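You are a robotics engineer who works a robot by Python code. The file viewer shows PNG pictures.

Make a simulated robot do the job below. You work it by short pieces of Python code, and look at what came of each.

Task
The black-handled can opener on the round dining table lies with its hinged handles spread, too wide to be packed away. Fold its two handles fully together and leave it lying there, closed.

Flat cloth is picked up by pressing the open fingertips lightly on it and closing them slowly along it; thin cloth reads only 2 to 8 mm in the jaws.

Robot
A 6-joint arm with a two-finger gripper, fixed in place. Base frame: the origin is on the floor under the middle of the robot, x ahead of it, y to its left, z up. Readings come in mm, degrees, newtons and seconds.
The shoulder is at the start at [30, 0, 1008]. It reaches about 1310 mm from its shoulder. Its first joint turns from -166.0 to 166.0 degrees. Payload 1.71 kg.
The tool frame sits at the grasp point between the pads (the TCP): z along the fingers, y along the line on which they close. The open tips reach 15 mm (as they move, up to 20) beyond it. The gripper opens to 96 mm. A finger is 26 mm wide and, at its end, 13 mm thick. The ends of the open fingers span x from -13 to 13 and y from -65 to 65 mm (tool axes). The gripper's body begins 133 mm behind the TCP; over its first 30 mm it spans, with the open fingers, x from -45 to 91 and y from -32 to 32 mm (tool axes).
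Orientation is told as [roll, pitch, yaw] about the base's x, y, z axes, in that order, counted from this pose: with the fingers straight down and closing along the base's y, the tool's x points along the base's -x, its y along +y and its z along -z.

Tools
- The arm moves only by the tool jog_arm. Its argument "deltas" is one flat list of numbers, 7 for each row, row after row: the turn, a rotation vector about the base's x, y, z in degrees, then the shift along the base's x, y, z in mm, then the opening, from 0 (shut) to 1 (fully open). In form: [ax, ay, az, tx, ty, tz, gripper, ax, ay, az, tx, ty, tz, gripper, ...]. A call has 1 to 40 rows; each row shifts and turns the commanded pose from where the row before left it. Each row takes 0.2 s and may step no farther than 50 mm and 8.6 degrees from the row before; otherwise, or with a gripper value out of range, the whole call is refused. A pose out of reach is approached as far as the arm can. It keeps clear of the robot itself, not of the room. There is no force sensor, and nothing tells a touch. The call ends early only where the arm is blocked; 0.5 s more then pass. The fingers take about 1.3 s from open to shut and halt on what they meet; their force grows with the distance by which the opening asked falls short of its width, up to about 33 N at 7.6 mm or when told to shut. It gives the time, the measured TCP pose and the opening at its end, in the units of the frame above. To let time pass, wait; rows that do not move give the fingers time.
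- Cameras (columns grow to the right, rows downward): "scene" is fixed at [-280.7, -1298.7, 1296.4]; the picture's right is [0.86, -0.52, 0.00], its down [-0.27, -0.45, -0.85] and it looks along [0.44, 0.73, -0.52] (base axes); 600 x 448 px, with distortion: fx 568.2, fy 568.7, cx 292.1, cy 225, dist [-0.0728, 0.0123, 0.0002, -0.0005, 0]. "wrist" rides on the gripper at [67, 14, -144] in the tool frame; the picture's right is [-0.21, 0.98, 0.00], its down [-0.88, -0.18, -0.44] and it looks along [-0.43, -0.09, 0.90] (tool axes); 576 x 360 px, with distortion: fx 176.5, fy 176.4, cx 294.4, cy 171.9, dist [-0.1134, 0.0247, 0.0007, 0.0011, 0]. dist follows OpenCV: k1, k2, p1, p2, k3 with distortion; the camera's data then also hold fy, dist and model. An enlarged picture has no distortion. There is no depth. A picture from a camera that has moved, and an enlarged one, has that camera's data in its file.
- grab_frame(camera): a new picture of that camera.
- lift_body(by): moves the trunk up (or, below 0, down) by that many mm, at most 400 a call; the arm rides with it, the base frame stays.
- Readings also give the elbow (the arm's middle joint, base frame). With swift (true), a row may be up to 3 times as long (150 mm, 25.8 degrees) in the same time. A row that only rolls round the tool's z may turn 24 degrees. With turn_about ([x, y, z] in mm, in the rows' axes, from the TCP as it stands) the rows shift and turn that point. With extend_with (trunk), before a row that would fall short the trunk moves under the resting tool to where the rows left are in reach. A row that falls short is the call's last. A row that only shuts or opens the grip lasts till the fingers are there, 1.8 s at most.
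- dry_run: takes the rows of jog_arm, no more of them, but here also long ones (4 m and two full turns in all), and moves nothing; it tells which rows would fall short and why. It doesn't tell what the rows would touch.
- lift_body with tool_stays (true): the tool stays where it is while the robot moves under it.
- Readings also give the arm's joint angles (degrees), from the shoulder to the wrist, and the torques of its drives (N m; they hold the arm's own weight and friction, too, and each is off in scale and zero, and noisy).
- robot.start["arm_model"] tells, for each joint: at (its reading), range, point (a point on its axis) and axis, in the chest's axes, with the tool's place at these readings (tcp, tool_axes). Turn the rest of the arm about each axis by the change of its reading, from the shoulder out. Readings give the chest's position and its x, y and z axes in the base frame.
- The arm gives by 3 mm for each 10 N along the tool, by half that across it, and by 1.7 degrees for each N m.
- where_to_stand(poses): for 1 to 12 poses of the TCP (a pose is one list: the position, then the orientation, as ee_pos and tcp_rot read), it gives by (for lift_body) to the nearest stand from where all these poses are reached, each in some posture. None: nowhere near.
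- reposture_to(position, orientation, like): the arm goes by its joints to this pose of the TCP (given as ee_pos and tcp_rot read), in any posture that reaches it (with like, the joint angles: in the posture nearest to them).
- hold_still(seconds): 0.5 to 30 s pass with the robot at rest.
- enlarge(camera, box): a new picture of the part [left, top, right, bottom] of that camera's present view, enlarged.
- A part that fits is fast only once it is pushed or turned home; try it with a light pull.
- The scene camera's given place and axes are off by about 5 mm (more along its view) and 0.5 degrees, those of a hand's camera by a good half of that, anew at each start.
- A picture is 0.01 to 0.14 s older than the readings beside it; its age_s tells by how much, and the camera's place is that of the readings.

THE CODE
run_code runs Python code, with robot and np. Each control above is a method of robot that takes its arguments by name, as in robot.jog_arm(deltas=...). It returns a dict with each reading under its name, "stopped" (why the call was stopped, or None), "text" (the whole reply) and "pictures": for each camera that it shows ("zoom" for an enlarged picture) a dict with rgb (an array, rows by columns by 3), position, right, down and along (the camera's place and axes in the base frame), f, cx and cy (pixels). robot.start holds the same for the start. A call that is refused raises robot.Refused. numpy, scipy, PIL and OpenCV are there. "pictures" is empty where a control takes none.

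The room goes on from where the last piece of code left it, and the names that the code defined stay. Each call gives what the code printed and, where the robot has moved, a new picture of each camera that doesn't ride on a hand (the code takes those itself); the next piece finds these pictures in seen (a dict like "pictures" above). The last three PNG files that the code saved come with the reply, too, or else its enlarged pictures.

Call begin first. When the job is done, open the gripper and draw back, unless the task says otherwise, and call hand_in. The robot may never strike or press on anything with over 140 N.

Request:
begin()

```text
The code runs in /workdir/runs/start0.
time: 0.0
ee_pos: [-105.3, -463.3, 1050.6]
tcp_rot: [-0.1, 0.1, 0.0]
width: 96.2
joint angles: [109.0, -4.5, 0.0, 116.0, 0.9, 89.6, -109.0]
joint torques: [-0.32, -13.81, 0.75, -18.28, 0.01, -0.07, -0.01]
elbow: [43.0, 40.5, 1505.5]
trunk travel left (down, up): [-175.0, 215.0]
chest position: [15.4, -10.2, 1010.0]
chest axes: [[0.9999, 0.0002, -0.0154], [0.0, 0.9999, 0.0108], [0.0154, -0.0108, 0.9998]]
at 0 s; pictures: scene
```

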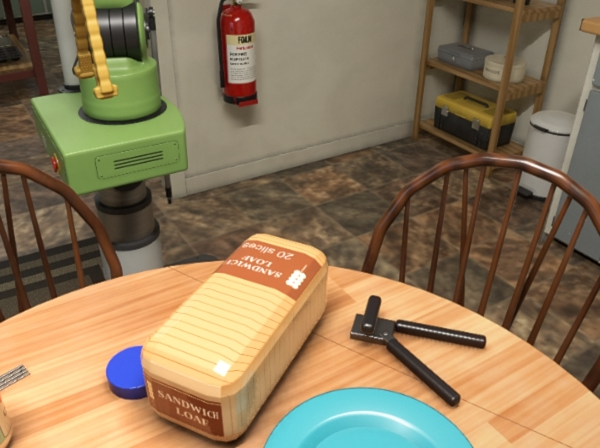

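```python
from PIL import Image
import cv2
print({k:v for k,v in robot.start.items() if k not in('pictures',)})
r=robot.grab_frame(camera='wrist')
p=r['pictures']['wrist']
print({k:v for k,v in p.items() if k!='rgb'})
Image.fromarray(p['rgb']).resize((1152,720),Image.LANCZOS).save('w.png')
r=robot.enlarge(camera='scene',box=[330,280,510,415])
z=r['pictures']['zoom']
print({k:v for k,v in z.items() if k!='rgb'}, z['rgb'].shape)
Image.fromarray(z['rgb']).save('z.png')
```

```text
{'stopped': None, 'text': 'time: 0.0\nee_pos: [-105.3, -463.3, 1050.6]\ntcp_rot: [-0.1, 0.1, 0.0]\nwidth: 96.2\njoint angles: [109.0, -4.5, 0.0, 116.0, 0.9, 89.6, -109.0]\njoint torques: [-0.32, -13.81, 0.75, -18.28, 0.01, -0.07, -0.01]\nelbow: [43.0, 40.5, 1505.5]\ntrunk travel left (down, up): [-175.0, 215.0]\nchest position: [15.4, -10.2, 1010.0]\nchest axes: [[0.9999, 0.0002, -0.0154], [0.0, 0.9999, 0.0108], [0.0154, -0.0108, 0.9998]]', 'time': 0.0, 'ee_pos': [-105.3, -463.3, 1050.6], 'tcp_rot': [-0.1, 0.1, 0.0], 'width': 96.2, 'joint angles': [109.0, -4.5, 0.0, 116.0, 0.9, 89.6, -109.0], 'joint torques': [-0.32, -13.81, 0.75, -18.28, 0.01, -0.07, -0.01], 'elbow': [43.0, 40.5, 1505.5], 'trunk travel left (down, up)': [-175.0, 215.0], 'chest position': [15.4, -10.2, 1010.0], 'chest axes': [[0.9999, 0.0002, -0.0154], [0.0, 0.9999, 0.0108], [0.0154, -0.0108, 0.9998]], 'arm_model': {'at': [108.96, -4.54, 0.0, 115.97, 0.93, 89.58, -108.96], 'range': [[-164.0, 164.0], [-52.0, 84.0], [0.0, 0.0], [28.0, 167.0], [-164.0, 164.0], [-115.0, 115.0], [-172.0, 172.0]], 'point': [[17.2, 9.0, -179.5], [14.5, 10.9, -1.6], [16.1, 23.7, 147.6], [19.7, 53.7, 495.8], [-111.9, -340.2, 296.1], [-144.4, -434.8, 296.7], [-142.5, -436.3, 231.7]], 'axis': [[0.0154, -0.0108, -0.9998], [0.0, 0.0, 0.0], [0.0, 0.0, 0.0], [0.0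, 0.0, 0.0], [-0.3251, -0.9457, 0.0052], [0.9452, -0.3247, 0.0343], [0.0284, -0.023, -0.9993]], 'slides': [False, False, False, False, False, False, False], 'tcp': [-137.2, -440.6, 44.8], 'tool_axes': [[-0.9996, -0.0001, -0.0284], [0.0006, 0.9997, -0.023], [0.0284, -0.023, -0.9993]]}}
{'position': array([-171.7, -447.4, 1194.5]), 'right': array([ 0.2069,  0.9783, -0.0025]), 'down': array([ 0.8772, -0.1843,  0.4432]), 'along': array([ 0.4332, -0.0938, -0.8964]), 'f': 176.5, 'cx': 294.4, 'cy': 171.9, 'fy': 176.4, 'dist': array([-0.1134,  0.0247,  0.0007,  0.0011,  0.    ]), 'model': 'radial', 'age_s': 0.044}
{'position': array([ -280.7, -1298.7,  1296.4]), 'right': array([ 0.8564, -0.5163,  0.    ]), 'down': array([-0.27  , -0.4479, -0.8523]), 'along': array([ 0.44  ,  0.7299, -0.523 ]), 'f': 1833.7, 'cx': -119.8, 'cy': -177.6, 'age_s': 0.069} (447, 600, 3)
at 0 s; pictures: w.png, z.png
```

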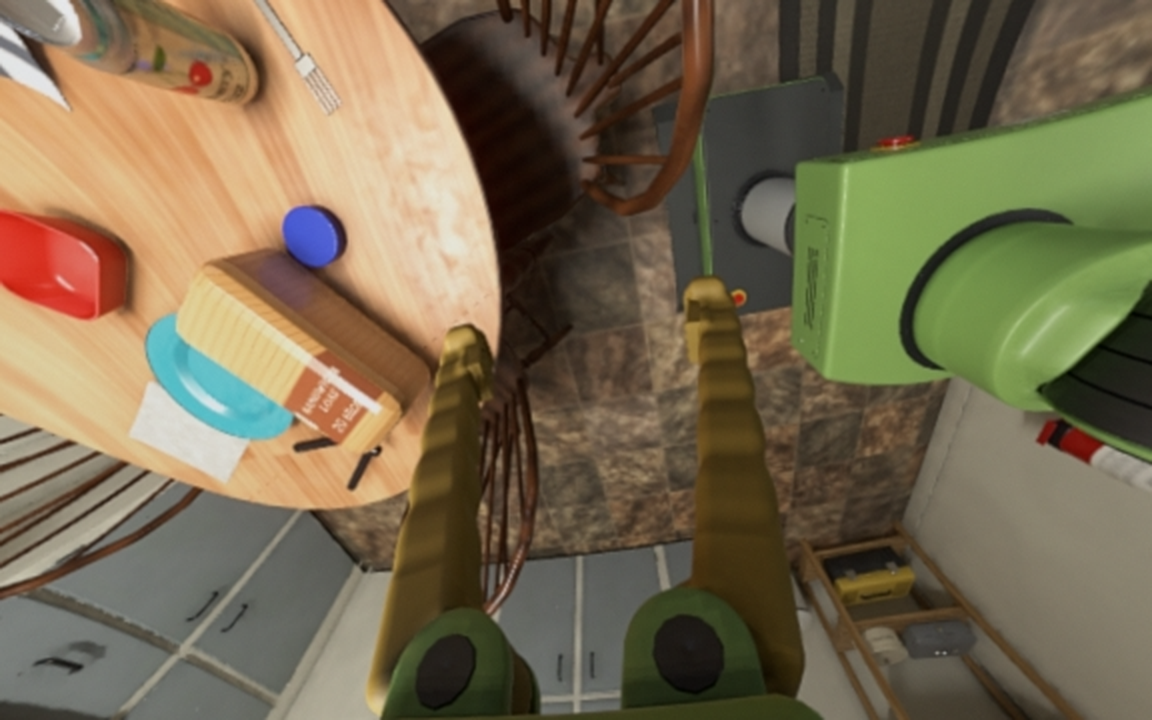

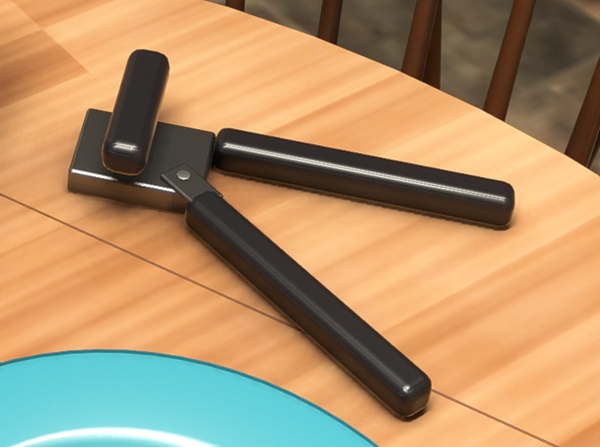

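```python
def ray(p,u,v):
    if 'dist' in p and p['dist'] is not None:
        K=np.array([[p['f'],0,p['cx']],[0,p.get('fy',p['f']),p['cy']],[0,0,1.]])
        x,y=cv2.undistortPointsIter(np.array([[[u,v]]],float),K,np.array(p['dist'],float),None,None,(3,100,1e-9))[0,0]
    else:
        x=(u-p['cx'])/p['f'];y=(v-p['cy'])/p.get('fy',p['f'])
    d=np.array(p['along'])+x*np.array(p['right'])+y*np.array(p['down'])
    return np.array(p['position'],float),d/np.linalg.norm(d)
def tri(rs):
    A=np.zeros((3,3));b=np.zeros(3)
    for o,d in rs:
        M=np.eye(3)-np.outer(d,d);A+=M;b+=M@o
    X=np.linalg.solve(A,b)
    return X.round(1),[round(float(np.linalg.norm(np.cross(X-o,d))),1) for o,d in rs]
def onz(p,u,v,z):
    o,d=ray(p,u,v);return (o+d*(z-o[2])/d[2]).round(1)
def proj(p,X):
    X=np.array(X,float)-np.array(p['position'])
    c=np.array([X@p['right'],X@p['down'],X@p['along']])
    K=np.array([[p['f'],0,p['cx']],[0,p.get('fy',p['f']),p['cy']],[0,0,1.]])
    dist=np.array(p['dist'],float) if 'dist' in p else np.zeros(5)
    return cv2.projectPoints(c.reshape(1,1,3),np.zeros(3),np.zeros(3),K,dist)[0].ravel()
w0=p; z0=z
s0=robot.grab_frame(camera='scene')['pictures']['scene']
print(tri([ray(w0,295/2,447/2),ray(z0,415,400)]))
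print(tri([ray(w0,351/2,488/2),ray(z0,510,203)]))
print(tri([ray(w0,310/2,236/2),ray(s0,130,368)]))
for uv in [(415,400),(510,203),(184,174),(222,150),(195,205),(70,180),(90,110)]:
    print(uv,onz(z0,*uv,760))
```

```text
(array([  112.2, -1014.9,   784.6]), [1.5, 1.5])
(array([ 216.5, -962.5,  785.4]), [1.6, 1.6])
(array([-191.1, -781.1,  795.8]), [5.2, 5.2])
(415, 400) [  129.1 -1001.7   760. ]
(510, 203) [ 239.  -946.5  760. ]
(184, 174) [ 133.6 -862.3  760. ]
(222, 150) [ 157.3 -858.9  760. ]
(195, 205) [ 125.5 -879.4  760. ]
(70, 180) [  89.8 -840.2  760. ]
(90, 110) [ 124.2 -808.1  760. ]
at 0 s; pictures: none, as the robot has not moved
```

```python
from scipy.spatial.transform import Rotation as Rot
state={'pos':np.array(robot.start['ee_pos'],float),'R':Rot.from_euler('xyz',robot.start['tcp_rot'],degrees=True),'g':1.0}
def rows_to(pos,rpy=None,g=None,step=30,astep=6,n=None):
    pos=np.array(pos,float)
    R=state['R'] if rpy is None else Rot.from_euler('xyz',rpy,degrees=True)
    rv=(R*state['R'].inv()).as_rotvec(degrees=True)
    d=pos-state['pos']
    if n is None: n=int(max(1,np.ceil(np.linalg.norm(d)/step),np.ceil(np.linalg.norm(rv)/astep)))
    g1=state['g'] if g is None else g
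    rows=[]
    for i in range(n):
        rows+=list(rv/n)+list(d/n)+[state['g']+(g1-state['g'])*(i+1)/n]
    return [float(x) for x in rows],pos,R,g1
def brief(r):
    print({k:r.get(k) for k in('time','ee_pos','tcp_rot','width','stopped','joint angles','joint torques')})
def go(pos,rpy=None,g=None,**k):
    rows,pos,R,g1=rows_to(pos,rpy,g,**k)
    r=robot.jog_arm(deltas=rows)
    state.update(pos=pos,R=R,g=g1)
    if r['stopped']:
        print(r['text'])
        state.update(pos=np.array(r['ee_pos'],float),R=Rot.from_euler('xyz',r['tcp_rot'],degrees=True))
    brief(r);return r
def wrist(name='w.png'):
    p=robot.grab_frame(camera='wrist')['pictures']['wrist']
    Image.fromarray(p['rgb']).resize((1152,720),Image.LANCZOS).save(name);return p
def zoom(cam,box,name):
    p=robot.enlarge(camera=cam,box=[int(b) for b in box])['pictures']['zoom']
    Image.fromarray(p['rgb']).save(name);return p
rows,_,_,_=rows_to([130,-900,1050],[0,0,-68])
print(robot.dry_run(deltas=rows)['text'])
print(robot.where_to_stand(poses=[[150,-950,790,0,0,-68],[150,-950,1000,0,0,-68]])['text'])
```

```text
every row is in reach
by: 100.0
at 0 s; pictures: scene
```

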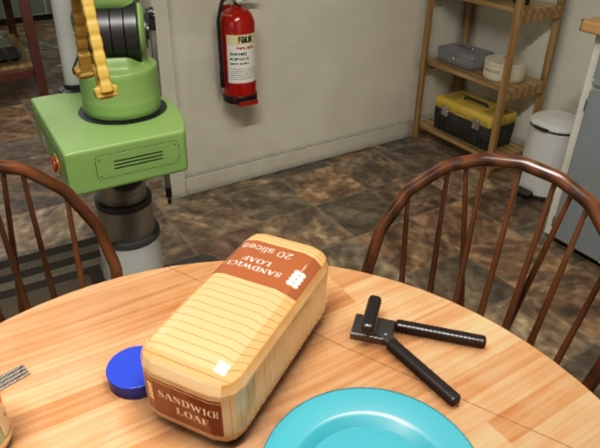

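```python
r=go([130,-900,1050],[0,0,-68])
w1=wrist()
print(robot.dry_run(deltas=rows_to([150,-950,785],n=8)[0])['text'])
print(robot.dry_run(deltas=rows_to([175,-1010,785],n=8)[0])['text'])
```

```text
{'time': 4.5, 'ee_pos': [131.3, -898.9, 1051.3], 'tcp_rot': [0.1, -0.1, -68.0], 'width': 96.2, 'stopped': None, 'joint angles': [84.8, 41.7, 0.0, 98.5, 1.0, 89.2, -16.8], 'joint torques': [0.3, -42.63, 0.58, -19.42, 0.07, -0.07, -0.05]}
every row is in reach
every row is in reach
at 5 s; pictures: scene, w.png
```

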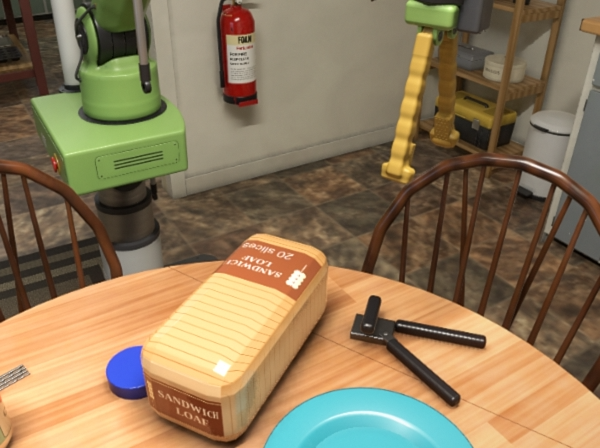

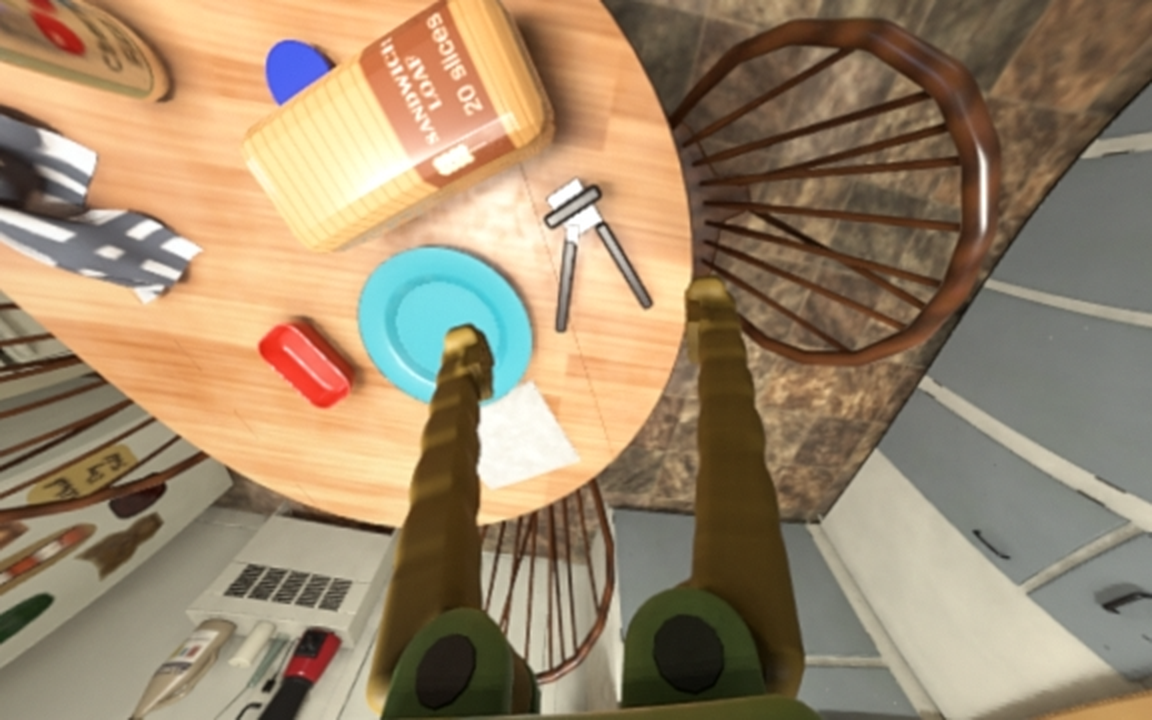

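```python
z1=zoom('wrist',[255,80,345,175],'z1.png')
r=go([145,-940,880],[0,0,-68])
w2=wrist()
z2=zoom('wrist',[220,50,380,210],'z2.png')
```

```text
{'time': 6.3, 'ee_pos': [142.3, -939.2, 880.4], 'tcp_rot': [0.2, 0.0, -68.0], 'width': 96.2, 'stopped': None, 'joint angles': [84.2, 53.2, 0.0, 110.9, 1.0, 89.3, -16.2], 'joint torques': [0.63, -47.62, 0.66, -19.28, 0.12, 0.04, -0.08]}
at 6 s; pictures: scene, z1.png, w.png, z2.png
```

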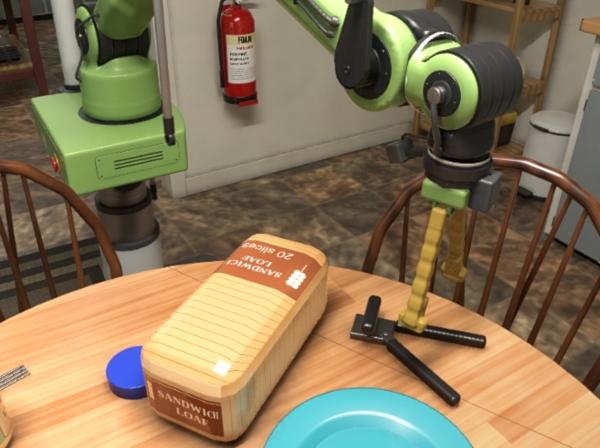

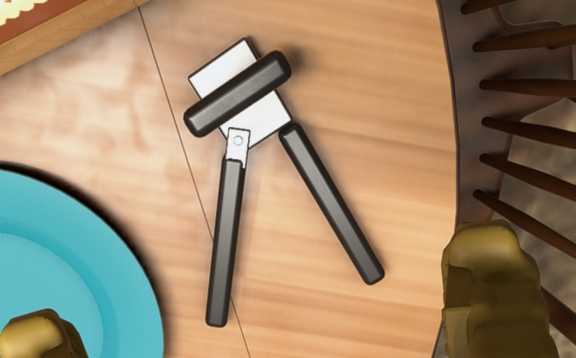

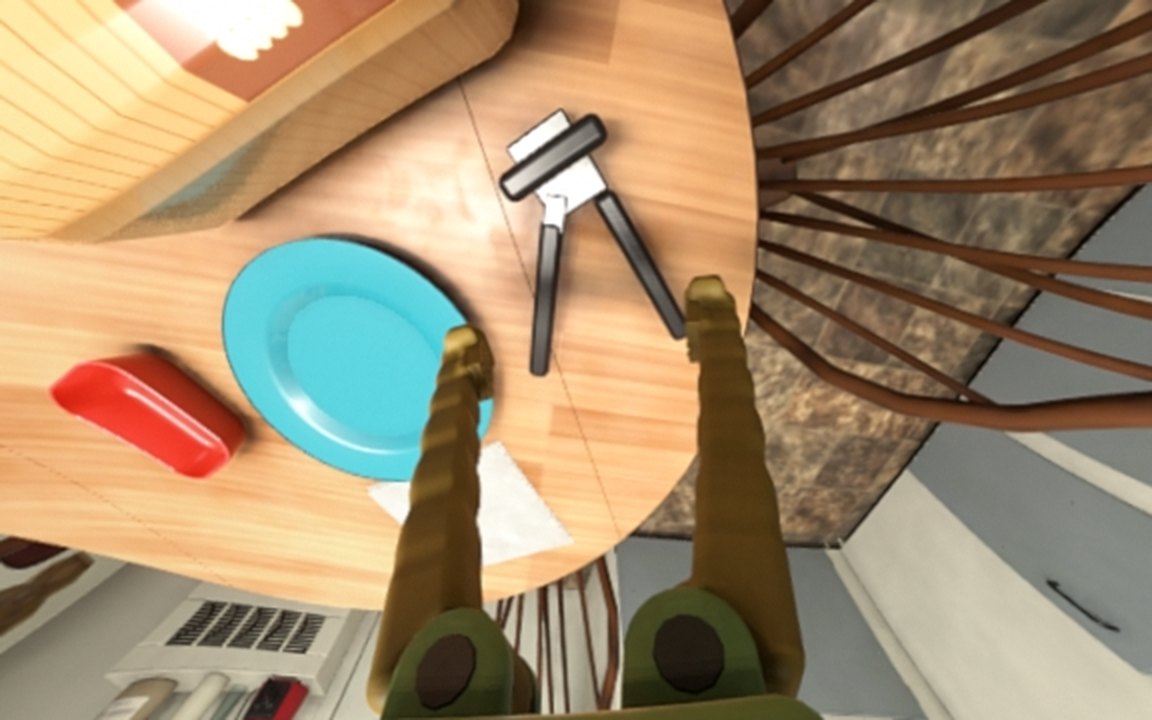

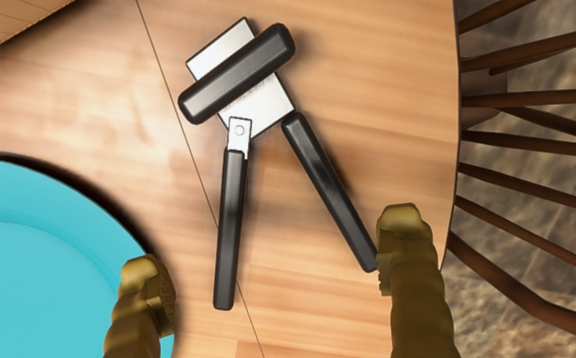

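```python
pts={'rivet':[(z0,184,174),(z1,238,141),(z2,239.5,130.5)],
'headcorner1':[(z0,70,172),(z1,188.5,77),(z2,186,63)],
'headcorner2':[(z0,90,109),(z1,247,38),(z2,245,17)],
'headcorner3':[(z0,215,133),(z1,291,120),(z2,295,109)],
'tipA':[(z0,415,392),(z1,216,322),(z2,223,305)],
'tipB':[(z0,508,192),(z1,374,278),(z2,372,265)],
'baseA':[(z0,204,197),(z1,234,162),(z2,235,152)],
'baseB':[(z0,224,138),(z1,290,128),(z2,292,118)]}
for k,v in pts.items():
    print(k,tri([ray(*a) for a in v]),tri([ray(*a) for a in v[1:]]), onz(*v[2],790))
# table seam line: intersect planes
def plane(p,a,b):
    o,d1=ray(p,*a);o,d2=ray(p,*b);n=np.cross(d1,d2);n/=np.linalg.norm(n);return n,n@o
for p_,a,b in[(z1,(138,5),(248,352)),(z2,(136,2),(262,352))]:
  n,c=plane(z0,(0,194),(553,446))
  for uv in (a,b):
    o,d=ray(p_,*uv);t=(c-n@o)/(n@d);print('seam',(o+t*d).round(1))
```

```text
rivet (array([ 111.7, -891.7,  792.8]), [4.4, 1.7, 2.7]) (array([ 112.8, -894.7,  780.5]), [0.1, 0.1]) [ 113.4 -893.9  790. ]
headcorner1 (array([  77.2, -862.3,  786.2]), [4.4, 1.6, 2.9]) (array([  77.4, -864.1,  777.2]), [0.4, 0.4]) [  79.9 -864.7  790. ]
headcorner2 (array([ 107.2, -835.7,  786.8]), [4.5, 2.1, 2.6]) (array([ 108.5, -836.9,  781. ]), [0.5, 0.5]) [ 108.9 -838.3  790. ]
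headcorner3 (array([ 141.5, -875. ,  788.6]), [3.9, 1.2, 2.7]) (array([ 143.7, -877.2,  775.8]), [0.5, 0.5]) [ 143.4 -876.8  790. ]
tipA (array([  115.5, -1015.3,   786.4]), [4.0, 1.9, 2.2]) (array([  117.1, -1015.8,   788.3]), [0.1, 0.1]) [  117.3 -1014.8   790. ]
tipB (array([ 214.8, -963. ,  791.7]), [2.1, 1.5, 0.8]) (array([ 217.4, -965.8,  786.1]), [0.2, 0.2]) [ 215.9 -964.5  790. ]
baseA (array([ 111. , -904.6,  791.3]), [4.0, 1.9, 2.1]) (array([ 112.4, -906.3,  789.4]), [0.2, 0.2]) [ 112.3 -906.4  790. ]
baseB (array([ 141.4, -879.9,  789.6]), [3.4, 1.3, 2.3]) (array([ 143.8, -882.7,  769.2]), [0.1, 0.1]) [ 142.6 -881.8  790. ]
seam [  43.9 -831.   774.7]
seam [  143.7 -1042.8   772.4]
seam [  47.7 -840.   775. ]
seam [  154.1 -1065.8   772.6]
at 6 s; pictures: none, as the robot has not moved
```

```python
def zoom_at(cam,X,half,name):
    p=robot.grab_frame(camera=cam)['pictures'][cam]
    u,v=proj(p,X);H,W=p['rgb'].shape[:2]
    hx=half;hy=half*H/W
    u=np.clip(u,hx,W-hx);v=np.clip(v,hy,H-hy)
    return zoom(cam,[u-hx,v-hy,u+hx,v+hy],name)
r=go([205,-925,850],[0,0,-68])
z3=zoom_at('wrist',[113,-885,790],60,'z3.png')
r=go([115,-960,850],[0,0,-68])
z4=zoom_at('wrist',[113,-885,790],60,'z4.png')
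```

```text
{'time': 7.5, 'ee_pos': [204.4, -921.9, 852.7], 'tcp_rot': [0.0, 0.0, -68.0], 'width': 96.2, 'stopped': None, 'joint angles': [80.2, 53.8, 0.0, 114.1, 0.7, 89.2, -12.2], 'joint torques': [0.68, -46.79, -0.11, -18.4, 0.11, 0.13, -0.14]}
{'time': 9.4, 'ee_pos': [115.3, -958.8, 852.8], 'tcp_rot': [0.0, 0.0, -68.0], 'width': 96.2, 'stopped': None, 'joint angles': [85.9, 57.0, 0.0, 111.0, 0.8, 89.3, -17.9], 'joint torques': [-0.29, -48.37, 0.39, -18.76, 0.06, 0.0, -0.04]}
at 9 s; pictures: scene, z3.png, z4.png
```

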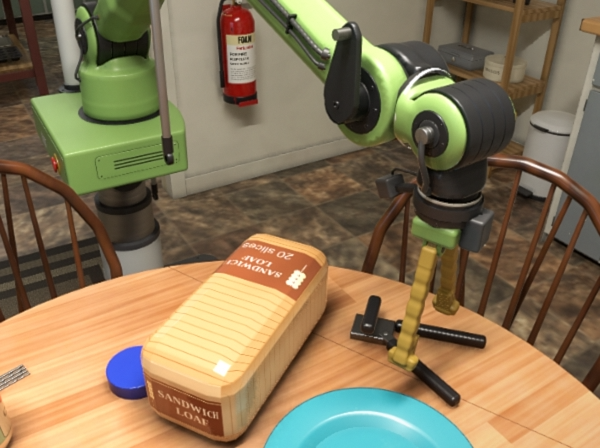

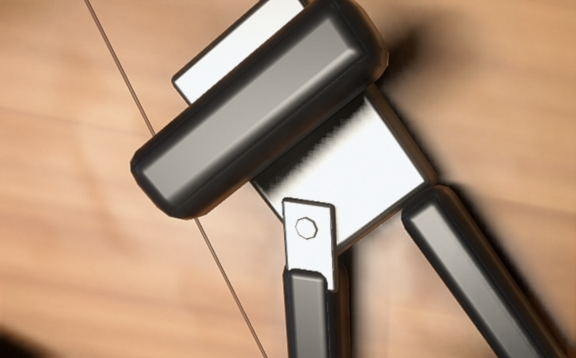

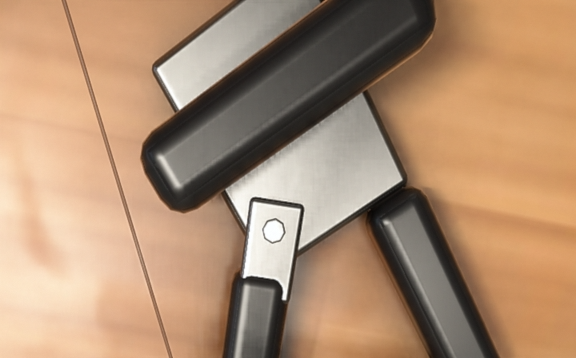

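```python
print('rivet',tri([ray(z3,306,228),ray(z4,273.5,230.5)]),tri([ray(z3,306,228),ray(z4,273.5,230.5),ray(z1,238,141),ray(z2,239.5,130.5)]))
print('c1',tri([ray(z3,172,81),ray(z4,153,68)]))
print('c3',tri([ray(z3,429,182),ray(z4,405,183)]))
n,c=plane(z3,(86,0),(267,357))
for uv in [(65,0),(171,357)]:
    o,d=ray(z4,*uv);t=(c-n@o)/(n@d);print('seam',(o+t*d).round(1))
r=go([147,-935,835],[0,0,-68])
w5=wrist()
z5=zoom_at('wrist',[140,-925,790],110,'z5.png')
```

```text
rivet (array([ 111.6, -894.2,  787.9]), [0.1, 0.1]) (array([ 112.5, -893.9,  788.9]), [0.5, 1.0, 0.7, 0.8])
c1 (array([  76.8, -864.9,  783.1]), [0.1, 0.1])
c3 (array([ 142.5, -877.6,  782.3]), [0.3, 0.3])
seam [  53.1 -853.9  773.2]
seam [  89.5 -932.7  771.3]
{'time': 10.3, 'ee_pos': [146.6, -933.4, 834.8], 'tcp_rot': [-0.1, -0.1, -68.0], 'width': 96.2, 'stopped': None, 'joint angles': [83.8, 55.1, 0.0, 115.2, 0.7, 89.1, -15.7], 'joint torques': [-0.72, -47.35, 0.83, -18.66, 0.12, 0.12, 0.01]}
at 10 s; pictures: scene, w.png, z5.png
```

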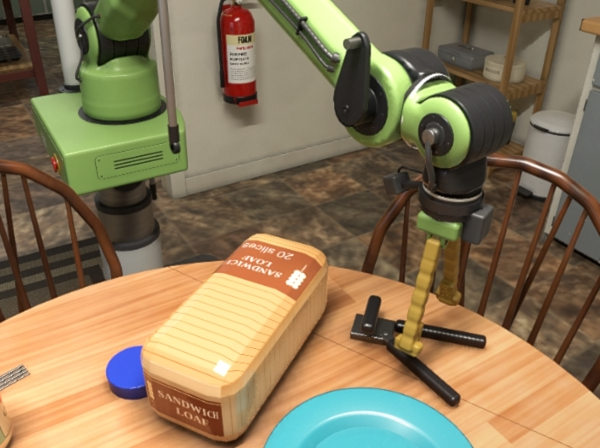

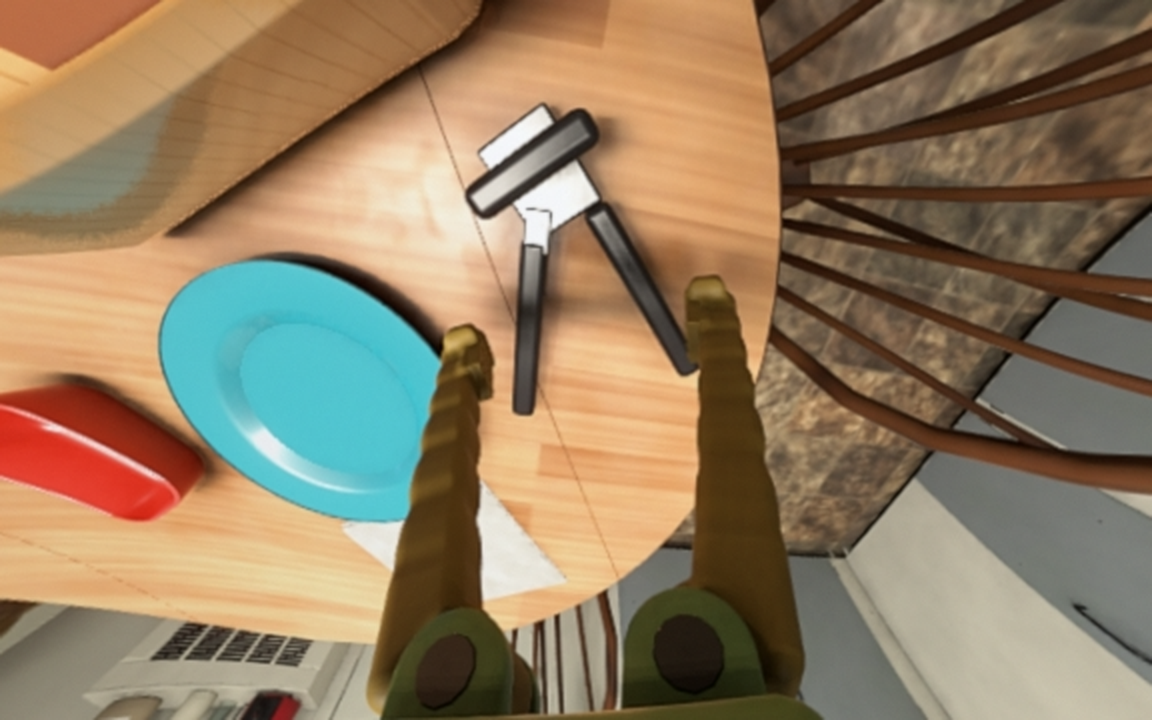

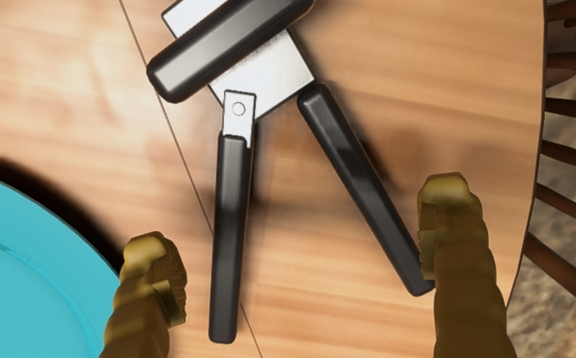

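```python
def projN(p,X):
    X=np.array(X,float).reshape(-1,3)-np.array(p['position'])
    c=np.stack([X@p['right'],X@p['down'],X@p['along']],1)
    K=np.array([[p['f'],0,p['cx']],[0,p.get('fy',p['f']),p['cy']],[0,0,1.]])
    dist=np.array(p['dist'],float) if 'dist' in p else np.zeros(5)
    return cv2.projectPoints(c.reshape(-1,1,3),np.zeros(3),np.zeros(3),K,dist)[0].reshape(-1,2)
def ortho(p,z,c=(145,-930),half=120,s=3.5):
    n=int(2*half*s)
    xs=c[0]+(np.arange(n)/s-half);ys=c[1]-(np.arange(n)/s-half)
    X,Y=np.meshgrid(xs,ys)
    uv=projN(p,np.stack([X,Y,np.full_like(X,z)],-1)).reshape(n,n,2).astype(np.float32)
    im=cv2.remap(p['rgb'],uv[...,0],uv[...,1],cv2.INTER_CUBIC)
    f=lambda x,y:(int(round((x-c[0]+half)*s)),int(round((c[1]-y+half)*s)))
    for gx in range(int((c[0]-half)//20*20),int(c[0]+half),20):
        cv2.line(im,f(gx,c[1]+half),f(gx,c[1]+half-4),(0,0,255),1);cv2.putText(im,str(gx),f(gx-4,c[1]+half-8),0,0.4,(0,0,255))
    for gy in range(int((c[1]-half)//20*20),int(c[1]+half),20):
        cv2.line(im,f(c[0]-half,gy),f(c[0]-half+4,gy),(0,0,255),1);cv2.putText(im,str(gy),f(c[0]-half+5,gy-1),0,0.4,(0,0,255))
    return im,f
def foot(im,f,c,yaw,w=96):
    R=Rot.from_euler('z',yaw,degrees=True).as_matrix()[:2,:2]
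    for sg in(1,-1):
        P=[np.array(c[:2])+R@np.array([a,sg*b]) for a,b in[(-13,w/2),(13,w/2),(13,w/2+17),(-13,w/2+17)]]
        cv2.polylines(im,[np.array([f(*q) for q in P])],True,(0,255,0),1)
im,f=ortho(w5,781)
foot(im,f,(143.5,-926),-68)
Image.fromarray(im).save('o.png')
# finger tips projected
im2=cv2.resize(w5['rgb'],(576*3,360*3),interpolation=cv2.INTER_CUBIC)
Rz=Rot.from_euler('z',-68,degrees=True)
for sg in(1,-1):
    P=np.array([146.6,-933.4,834.8])+Rz.apply([[a,sg*b,-15] for a,b in[(-13,48),(13,48),(13,61),(-13,61)]])
    cv2.polylines(im2,[((projN(w5,P)+.5)*3-.5).round().astype(np.int32)],True,(0,255,0),1)
Image.fromarray(im2[350:700,600:1200]).resize((1200,700)).save('f.png')
```

```text
at 10 s; pictures: o.png, f.png
```

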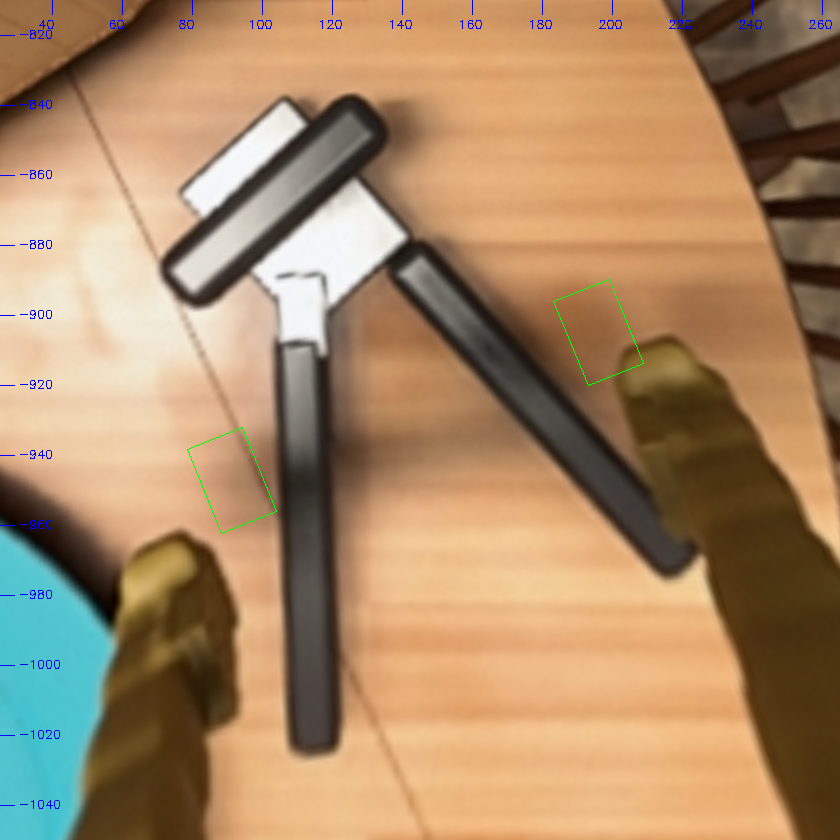

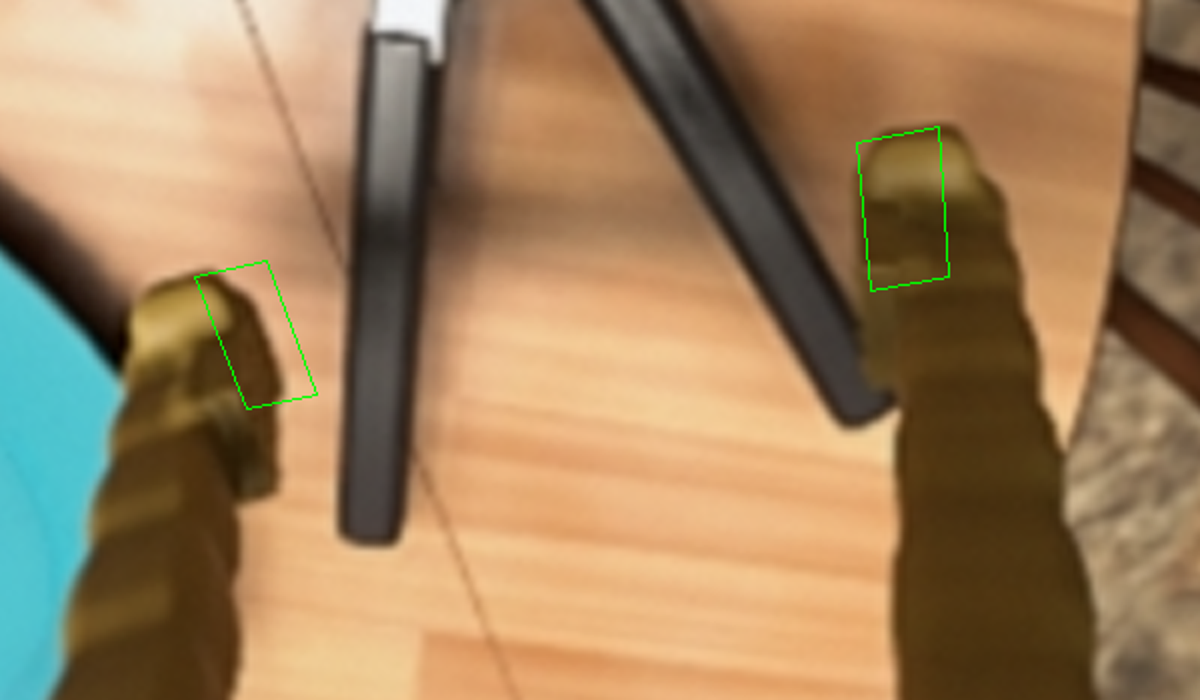

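```python
r=go([146,-924,812],step=12)
r=go([146,-924,801],step=5)
w6=wrist()
z6=zoom_at('wrist',[146,-924,785],110,'z6.png')
s6=zoom('scene',[330,270,510,405],'s6.png')
```

```text
{'time': 11.3, 'ee_pos': [145.5, -923.3, 812.4], 'tcp_rot': [0.0, -0.1, -68.0], 'width': 96.2, 'stopped': None, 'joint angles': [83.8, 55.2, 0.0, 118.3, 0.8, 89.2, -15.8], 'joint torques': [0.17, -47.11, 0.91, -17.96, 0.06, 0.13, 0.0]}
{'time': 12.2, 'ee_pos': [147.1, -922.7, 801.5], 'tcp_rot': [0.0, 0.0, -68.0], 'width': 96.2, 'stopped': None, 'joint angles': [83.8, 55.9, 0.0, 119.1, 0.8, 89.2, -15.8], 'joint torques': [0.69, -47.37, 0.77, -17.9, 0.1, 0.02, -0.05]}
at 12 s; pictures: scene, w.png, z6.png, s6.png
```

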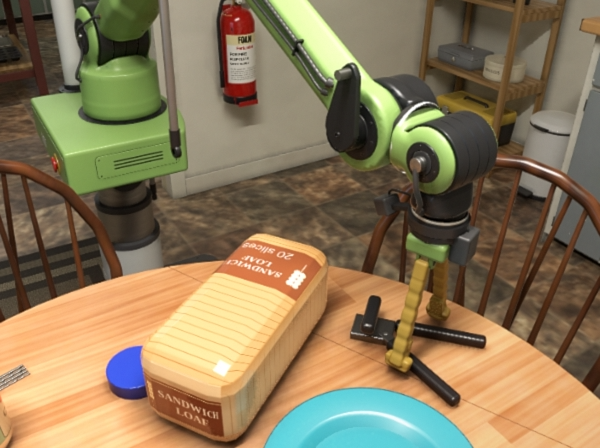

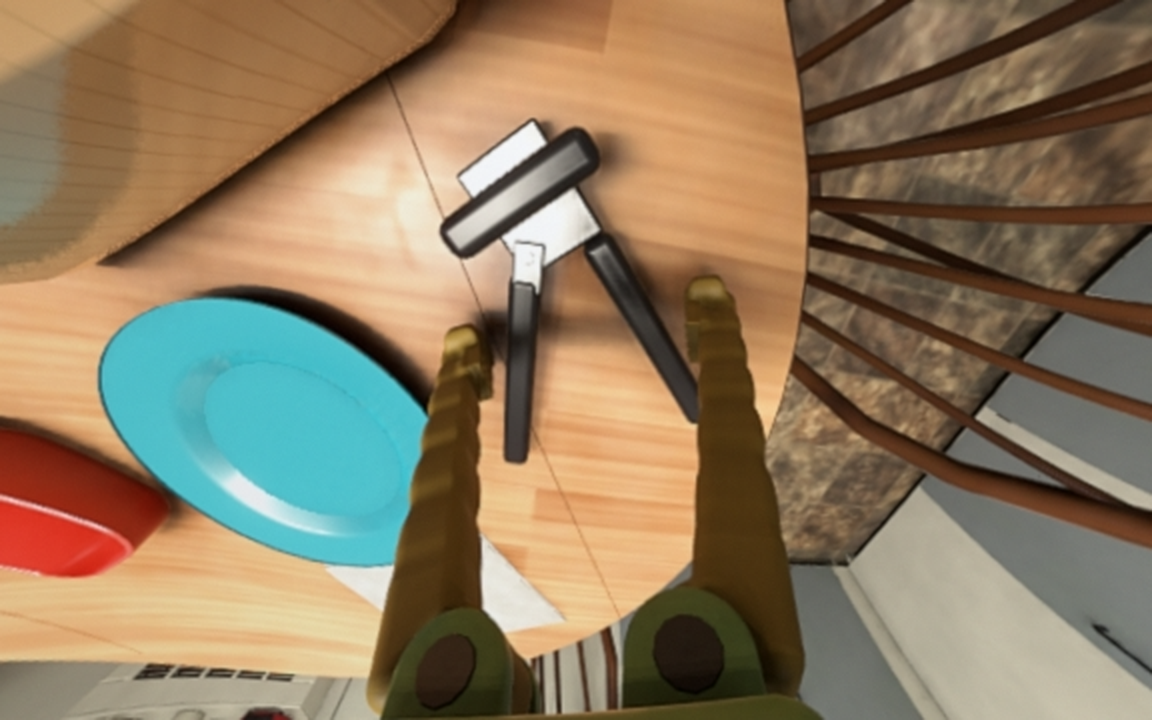

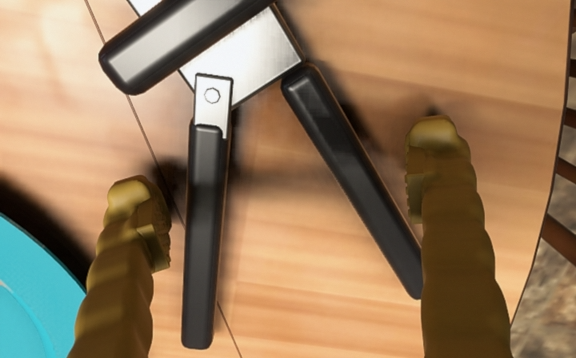

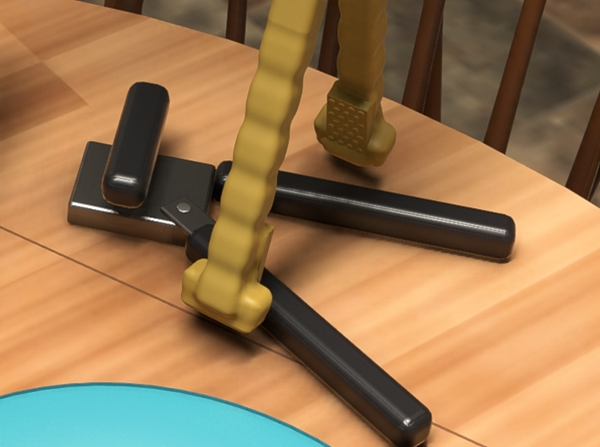

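```python
r=go([145.5,-925,792],step=4)
s7=zoom('scene',[330,270,510,405],'s7.png')
r=go([145.5,-925,793],g=0.72,n=8)
z7=zoom_at('wrist',[146,-924,785],110,'z7.png')
s8=zoom('scene',[330,270,510,405],'s8.png')
```

```text
{'time': 13.3, 'ee_pos': [145.0, -923.9, 792.0], 'tcp_rot': [0.0, 0.0, -68.0], 'width': 96.2, 'stopped': None, 'joint angles': [83.8, 56.5, 0.0, 119.7, 0.8, 89.2, -15.8], 'joint torques': [0.27, -47.17, 0.19, -17.57, 0.02, 0.11, -0.04]}
{'time': 15.6, 'ee_pos': [144.7, -923.8, 792.5], 'tcp_rot': [-0.1, 0.2, -68.1], 'width': 69.5, 'stopped': None, 'joint angles': [83.8, 56.6, 0.0, 119.5, 0.7, 89.4, -15.8], 'joint torques': [0.7, -47.96, 0.21, -17.29, 0.07, 0.03, -0.08]}
at 16 s; pictures: scene, s7.png, z7.png, s8.png
```

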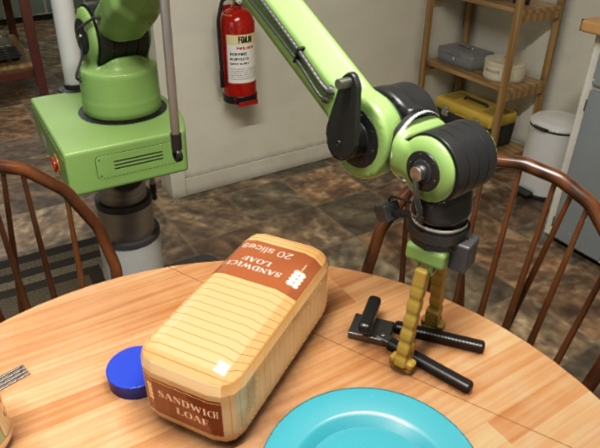

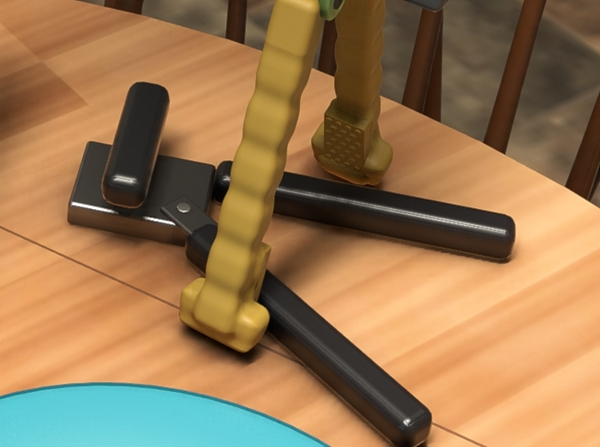

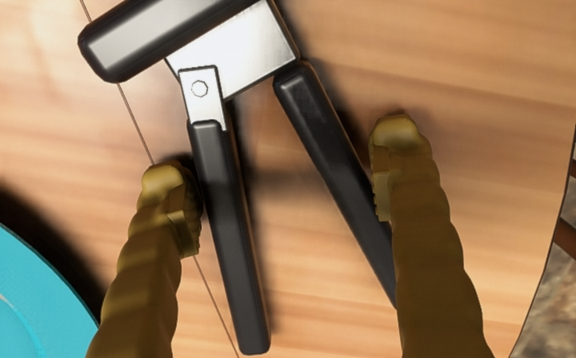

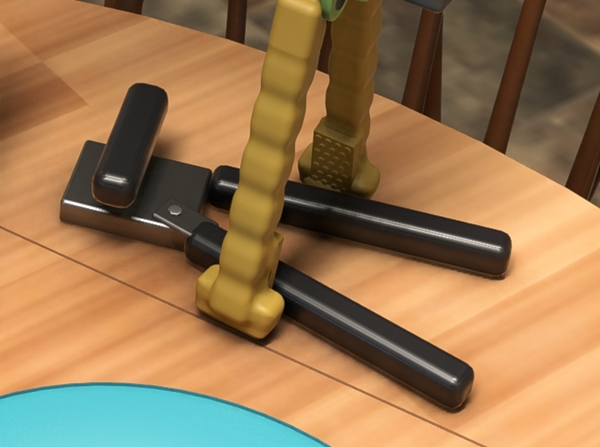

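```python
r=go([145.5,-925,794],g=0.48,n=8)
z8=zoom_at('wrist',[146,-935,785],110,'z8.png')
s9=zoom('scene',[330,270,510,405],'s9.png')
```

```text
{'time': 18.4, 'ee_pos': [144.5, -922.9, 793.8], 'tcp_rot': [-0.2, 0.2, -68.0], 'width': 48.7, 'stopped': None, 'joint angles': [83.8, 56.5, 0.0, 119.4, 0.7, 89.4, -15.9], 'joint torques': [0.17, -47.6, 0.16, -17.28, 0.07, -0.02, 0.01]}
at 18 s; pictures: scene, z8.png, s9.png
```

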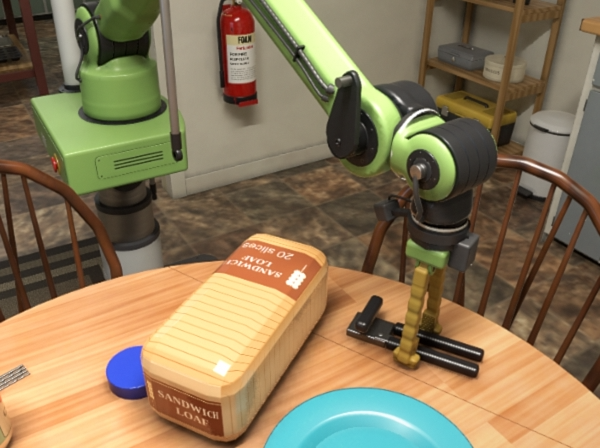

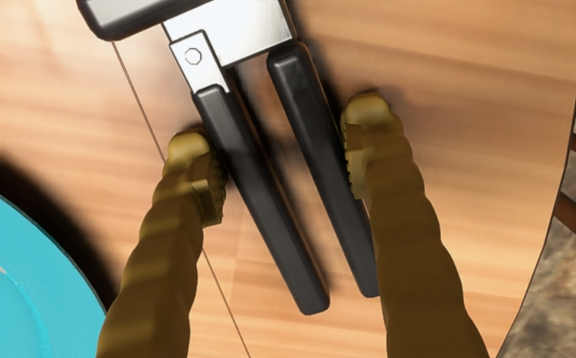

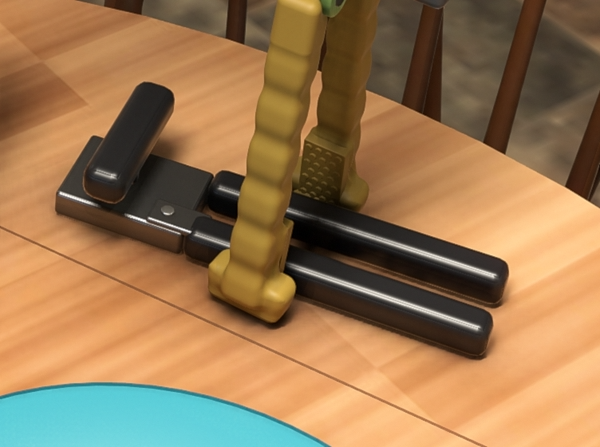

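```python
r=go([145.5,-925,794],g=0.72,n=4)
b=np.array([np.cos(np.radians(-68)),np.sin(np.radians(-68)),0])
P2=np.array([145.5,-925,794])+b*52
r=go(P2,step=10)
w9=wrist()
im,f=ortho(w9,781)
foot(im,f,r['ee_pos'],-68,w=r['width'])
Image.fromarray(im).save('o.png')
s10=zoom('scene',[330,270,510,405],'s10.png')
```

```text
{'time': 20.0, 'ee_pos': [144.7, -925.6, 794.8], 'tcp_rot': [0.0, 0.0, -67.9], 'width': 69.3, 'stopped': None, 'joint angles': [83.8, 56.5, 0.0, 119.5, 0.9, 89.3, -16.0], 'joint torques': [-0.27, -47.26, 0.79, -17.86, -0.02, 0.14, -0.03]}
{'time': 21.5, 'ee_pos': [163.2, -973.3, 793.4], 'tcp_rot': [0.1, 0.2, -67.7], 'width': 69.3, 'stopped': None, 'joint angles': [83.0, 62.7, 0.0, 112.8, 0.8, 89.5, -15.2], 'joint torques': [0.78, -51.39, 0.61, -18.1, 0.0, -0.04, -0.04]}
at 22 s; pictures: scene, w.png, o.png, s10.png
```

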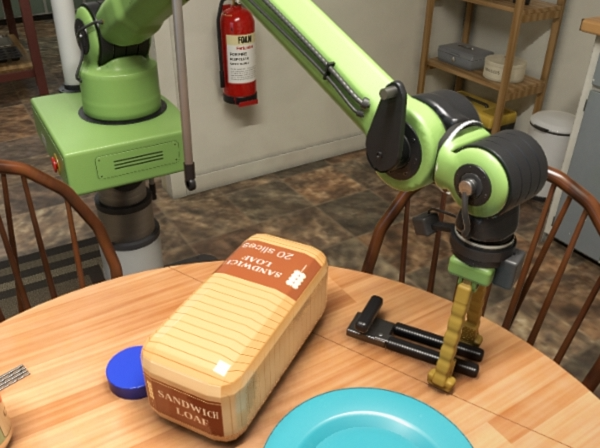

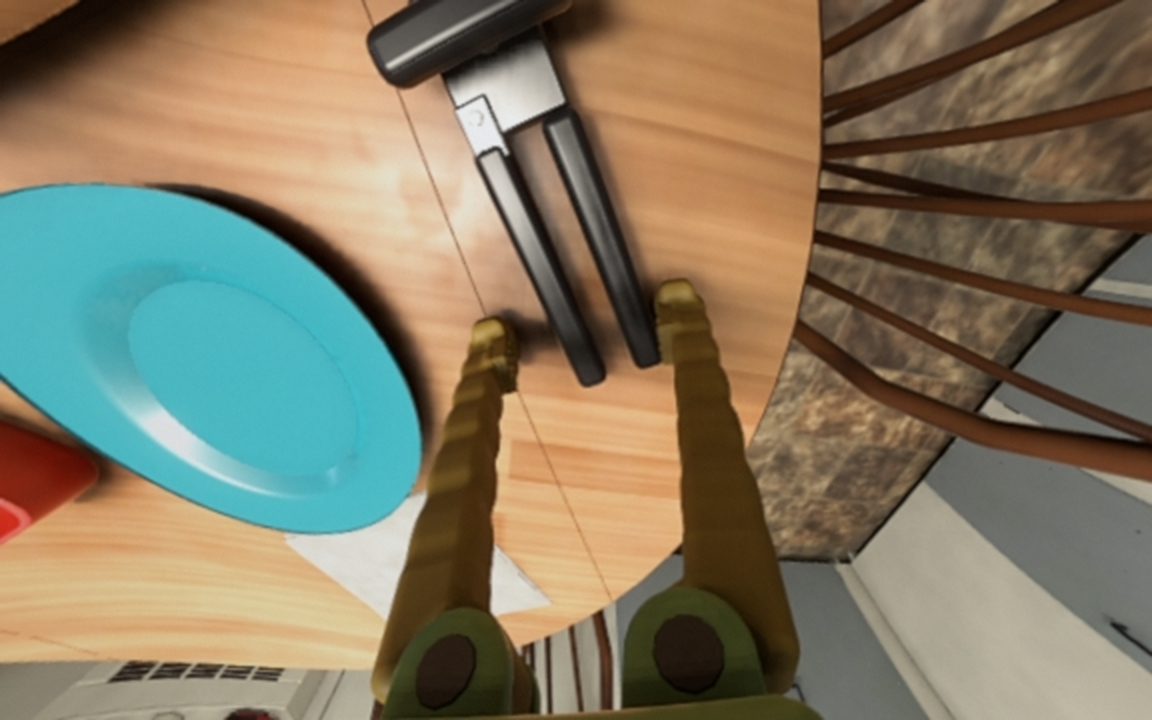

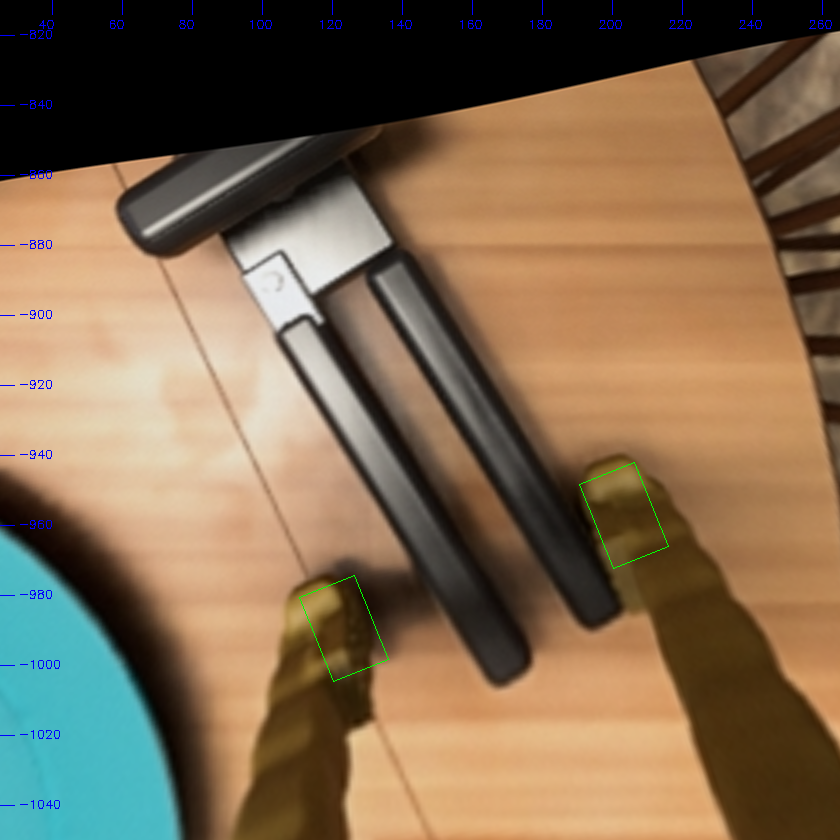

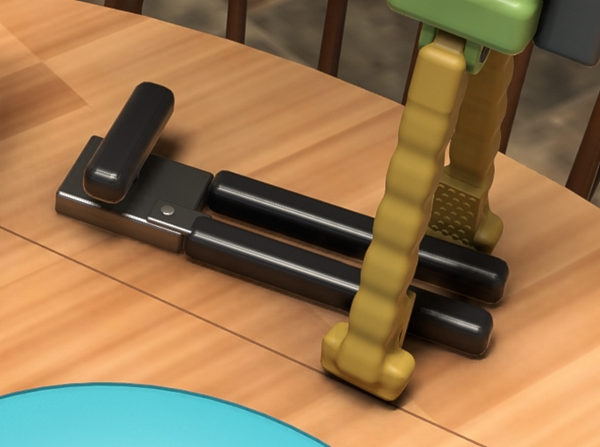

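```python
P3=np.array([171.5,-970,794.5])
r=go(P3,[0,0,-59.5],step=3,astep=2.5)
for g in (0.52,0.44,0.38):
    r=go(P3,g=g,n=4)
    r=robot.hold_still(seconds=0.5);print(g*96,r['width'])
w10=wrist()
im,f=ortho(w10,781)
Image.fromarray(im).save('o.png')
s11=zoom('scene',[330,270,510,405],'s11.png')
```

```text
{'time': 22.7, 'ee_pos': [170.1, -968.8, 794.6], 'tcp_rot': [0.2, 0.0, -59.5], 'width': 69.3, 'stopped': None, 'joint angles': [82.7, 62.3, 0.0, 113.4, 1.0, 89.3, -23.2], 'joint torques': [-0.15, -50.14, 0.91, -18.81, 0.14, 0.16, -0.04]}
{'time': 24.5, 'ee_pos': [170.6, -968.6, 794.9], 'tcp_rot': [0.0, 0.3, -59.5], 'width': 49.9, 'stopped': None, 'joint angles': [82.6, 62.4, 0.0, 113.2, 0.7, 89.5, -23.1], 'joint torques': [0.15, -49.62, 0.76, -18.08, 0.22, 0.01, -0.1]}
49.92 49.9
{'time': 26.4, 'ee_pos': [170.1, -967.3, 794.3], 'tcp_rot': [0.1, 0.0, -59.5], 'width': 46.3, 'stopped': None, 'joint angles': [82.7, 62.2, 0.0, 113.4, 0.8, 89.3, -23.2], 'joint torques': [-0.22, -49.16, 0.28, -18.45, 0.29, 0.27, -0.11]}
42.24 46.3
{'time': 27.9, 'ee_pos': [170.4, -967.3, 794.3], 'tcp_rot': [0.0, 0.0, -59.4], 'width': 46.3, 'stopped': None, 'joint angles': [82.6, 62.2, 0.0, 113.4, 0.8, 89.3, -23.2], 'joint torques': [0.16, -49.26, 0.48, -18.87, 0.02, 0.28, -0.09]}
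36.480000000000004 46.3
at 28 s; pictures: scene, w.png, o.png, s11.png
```

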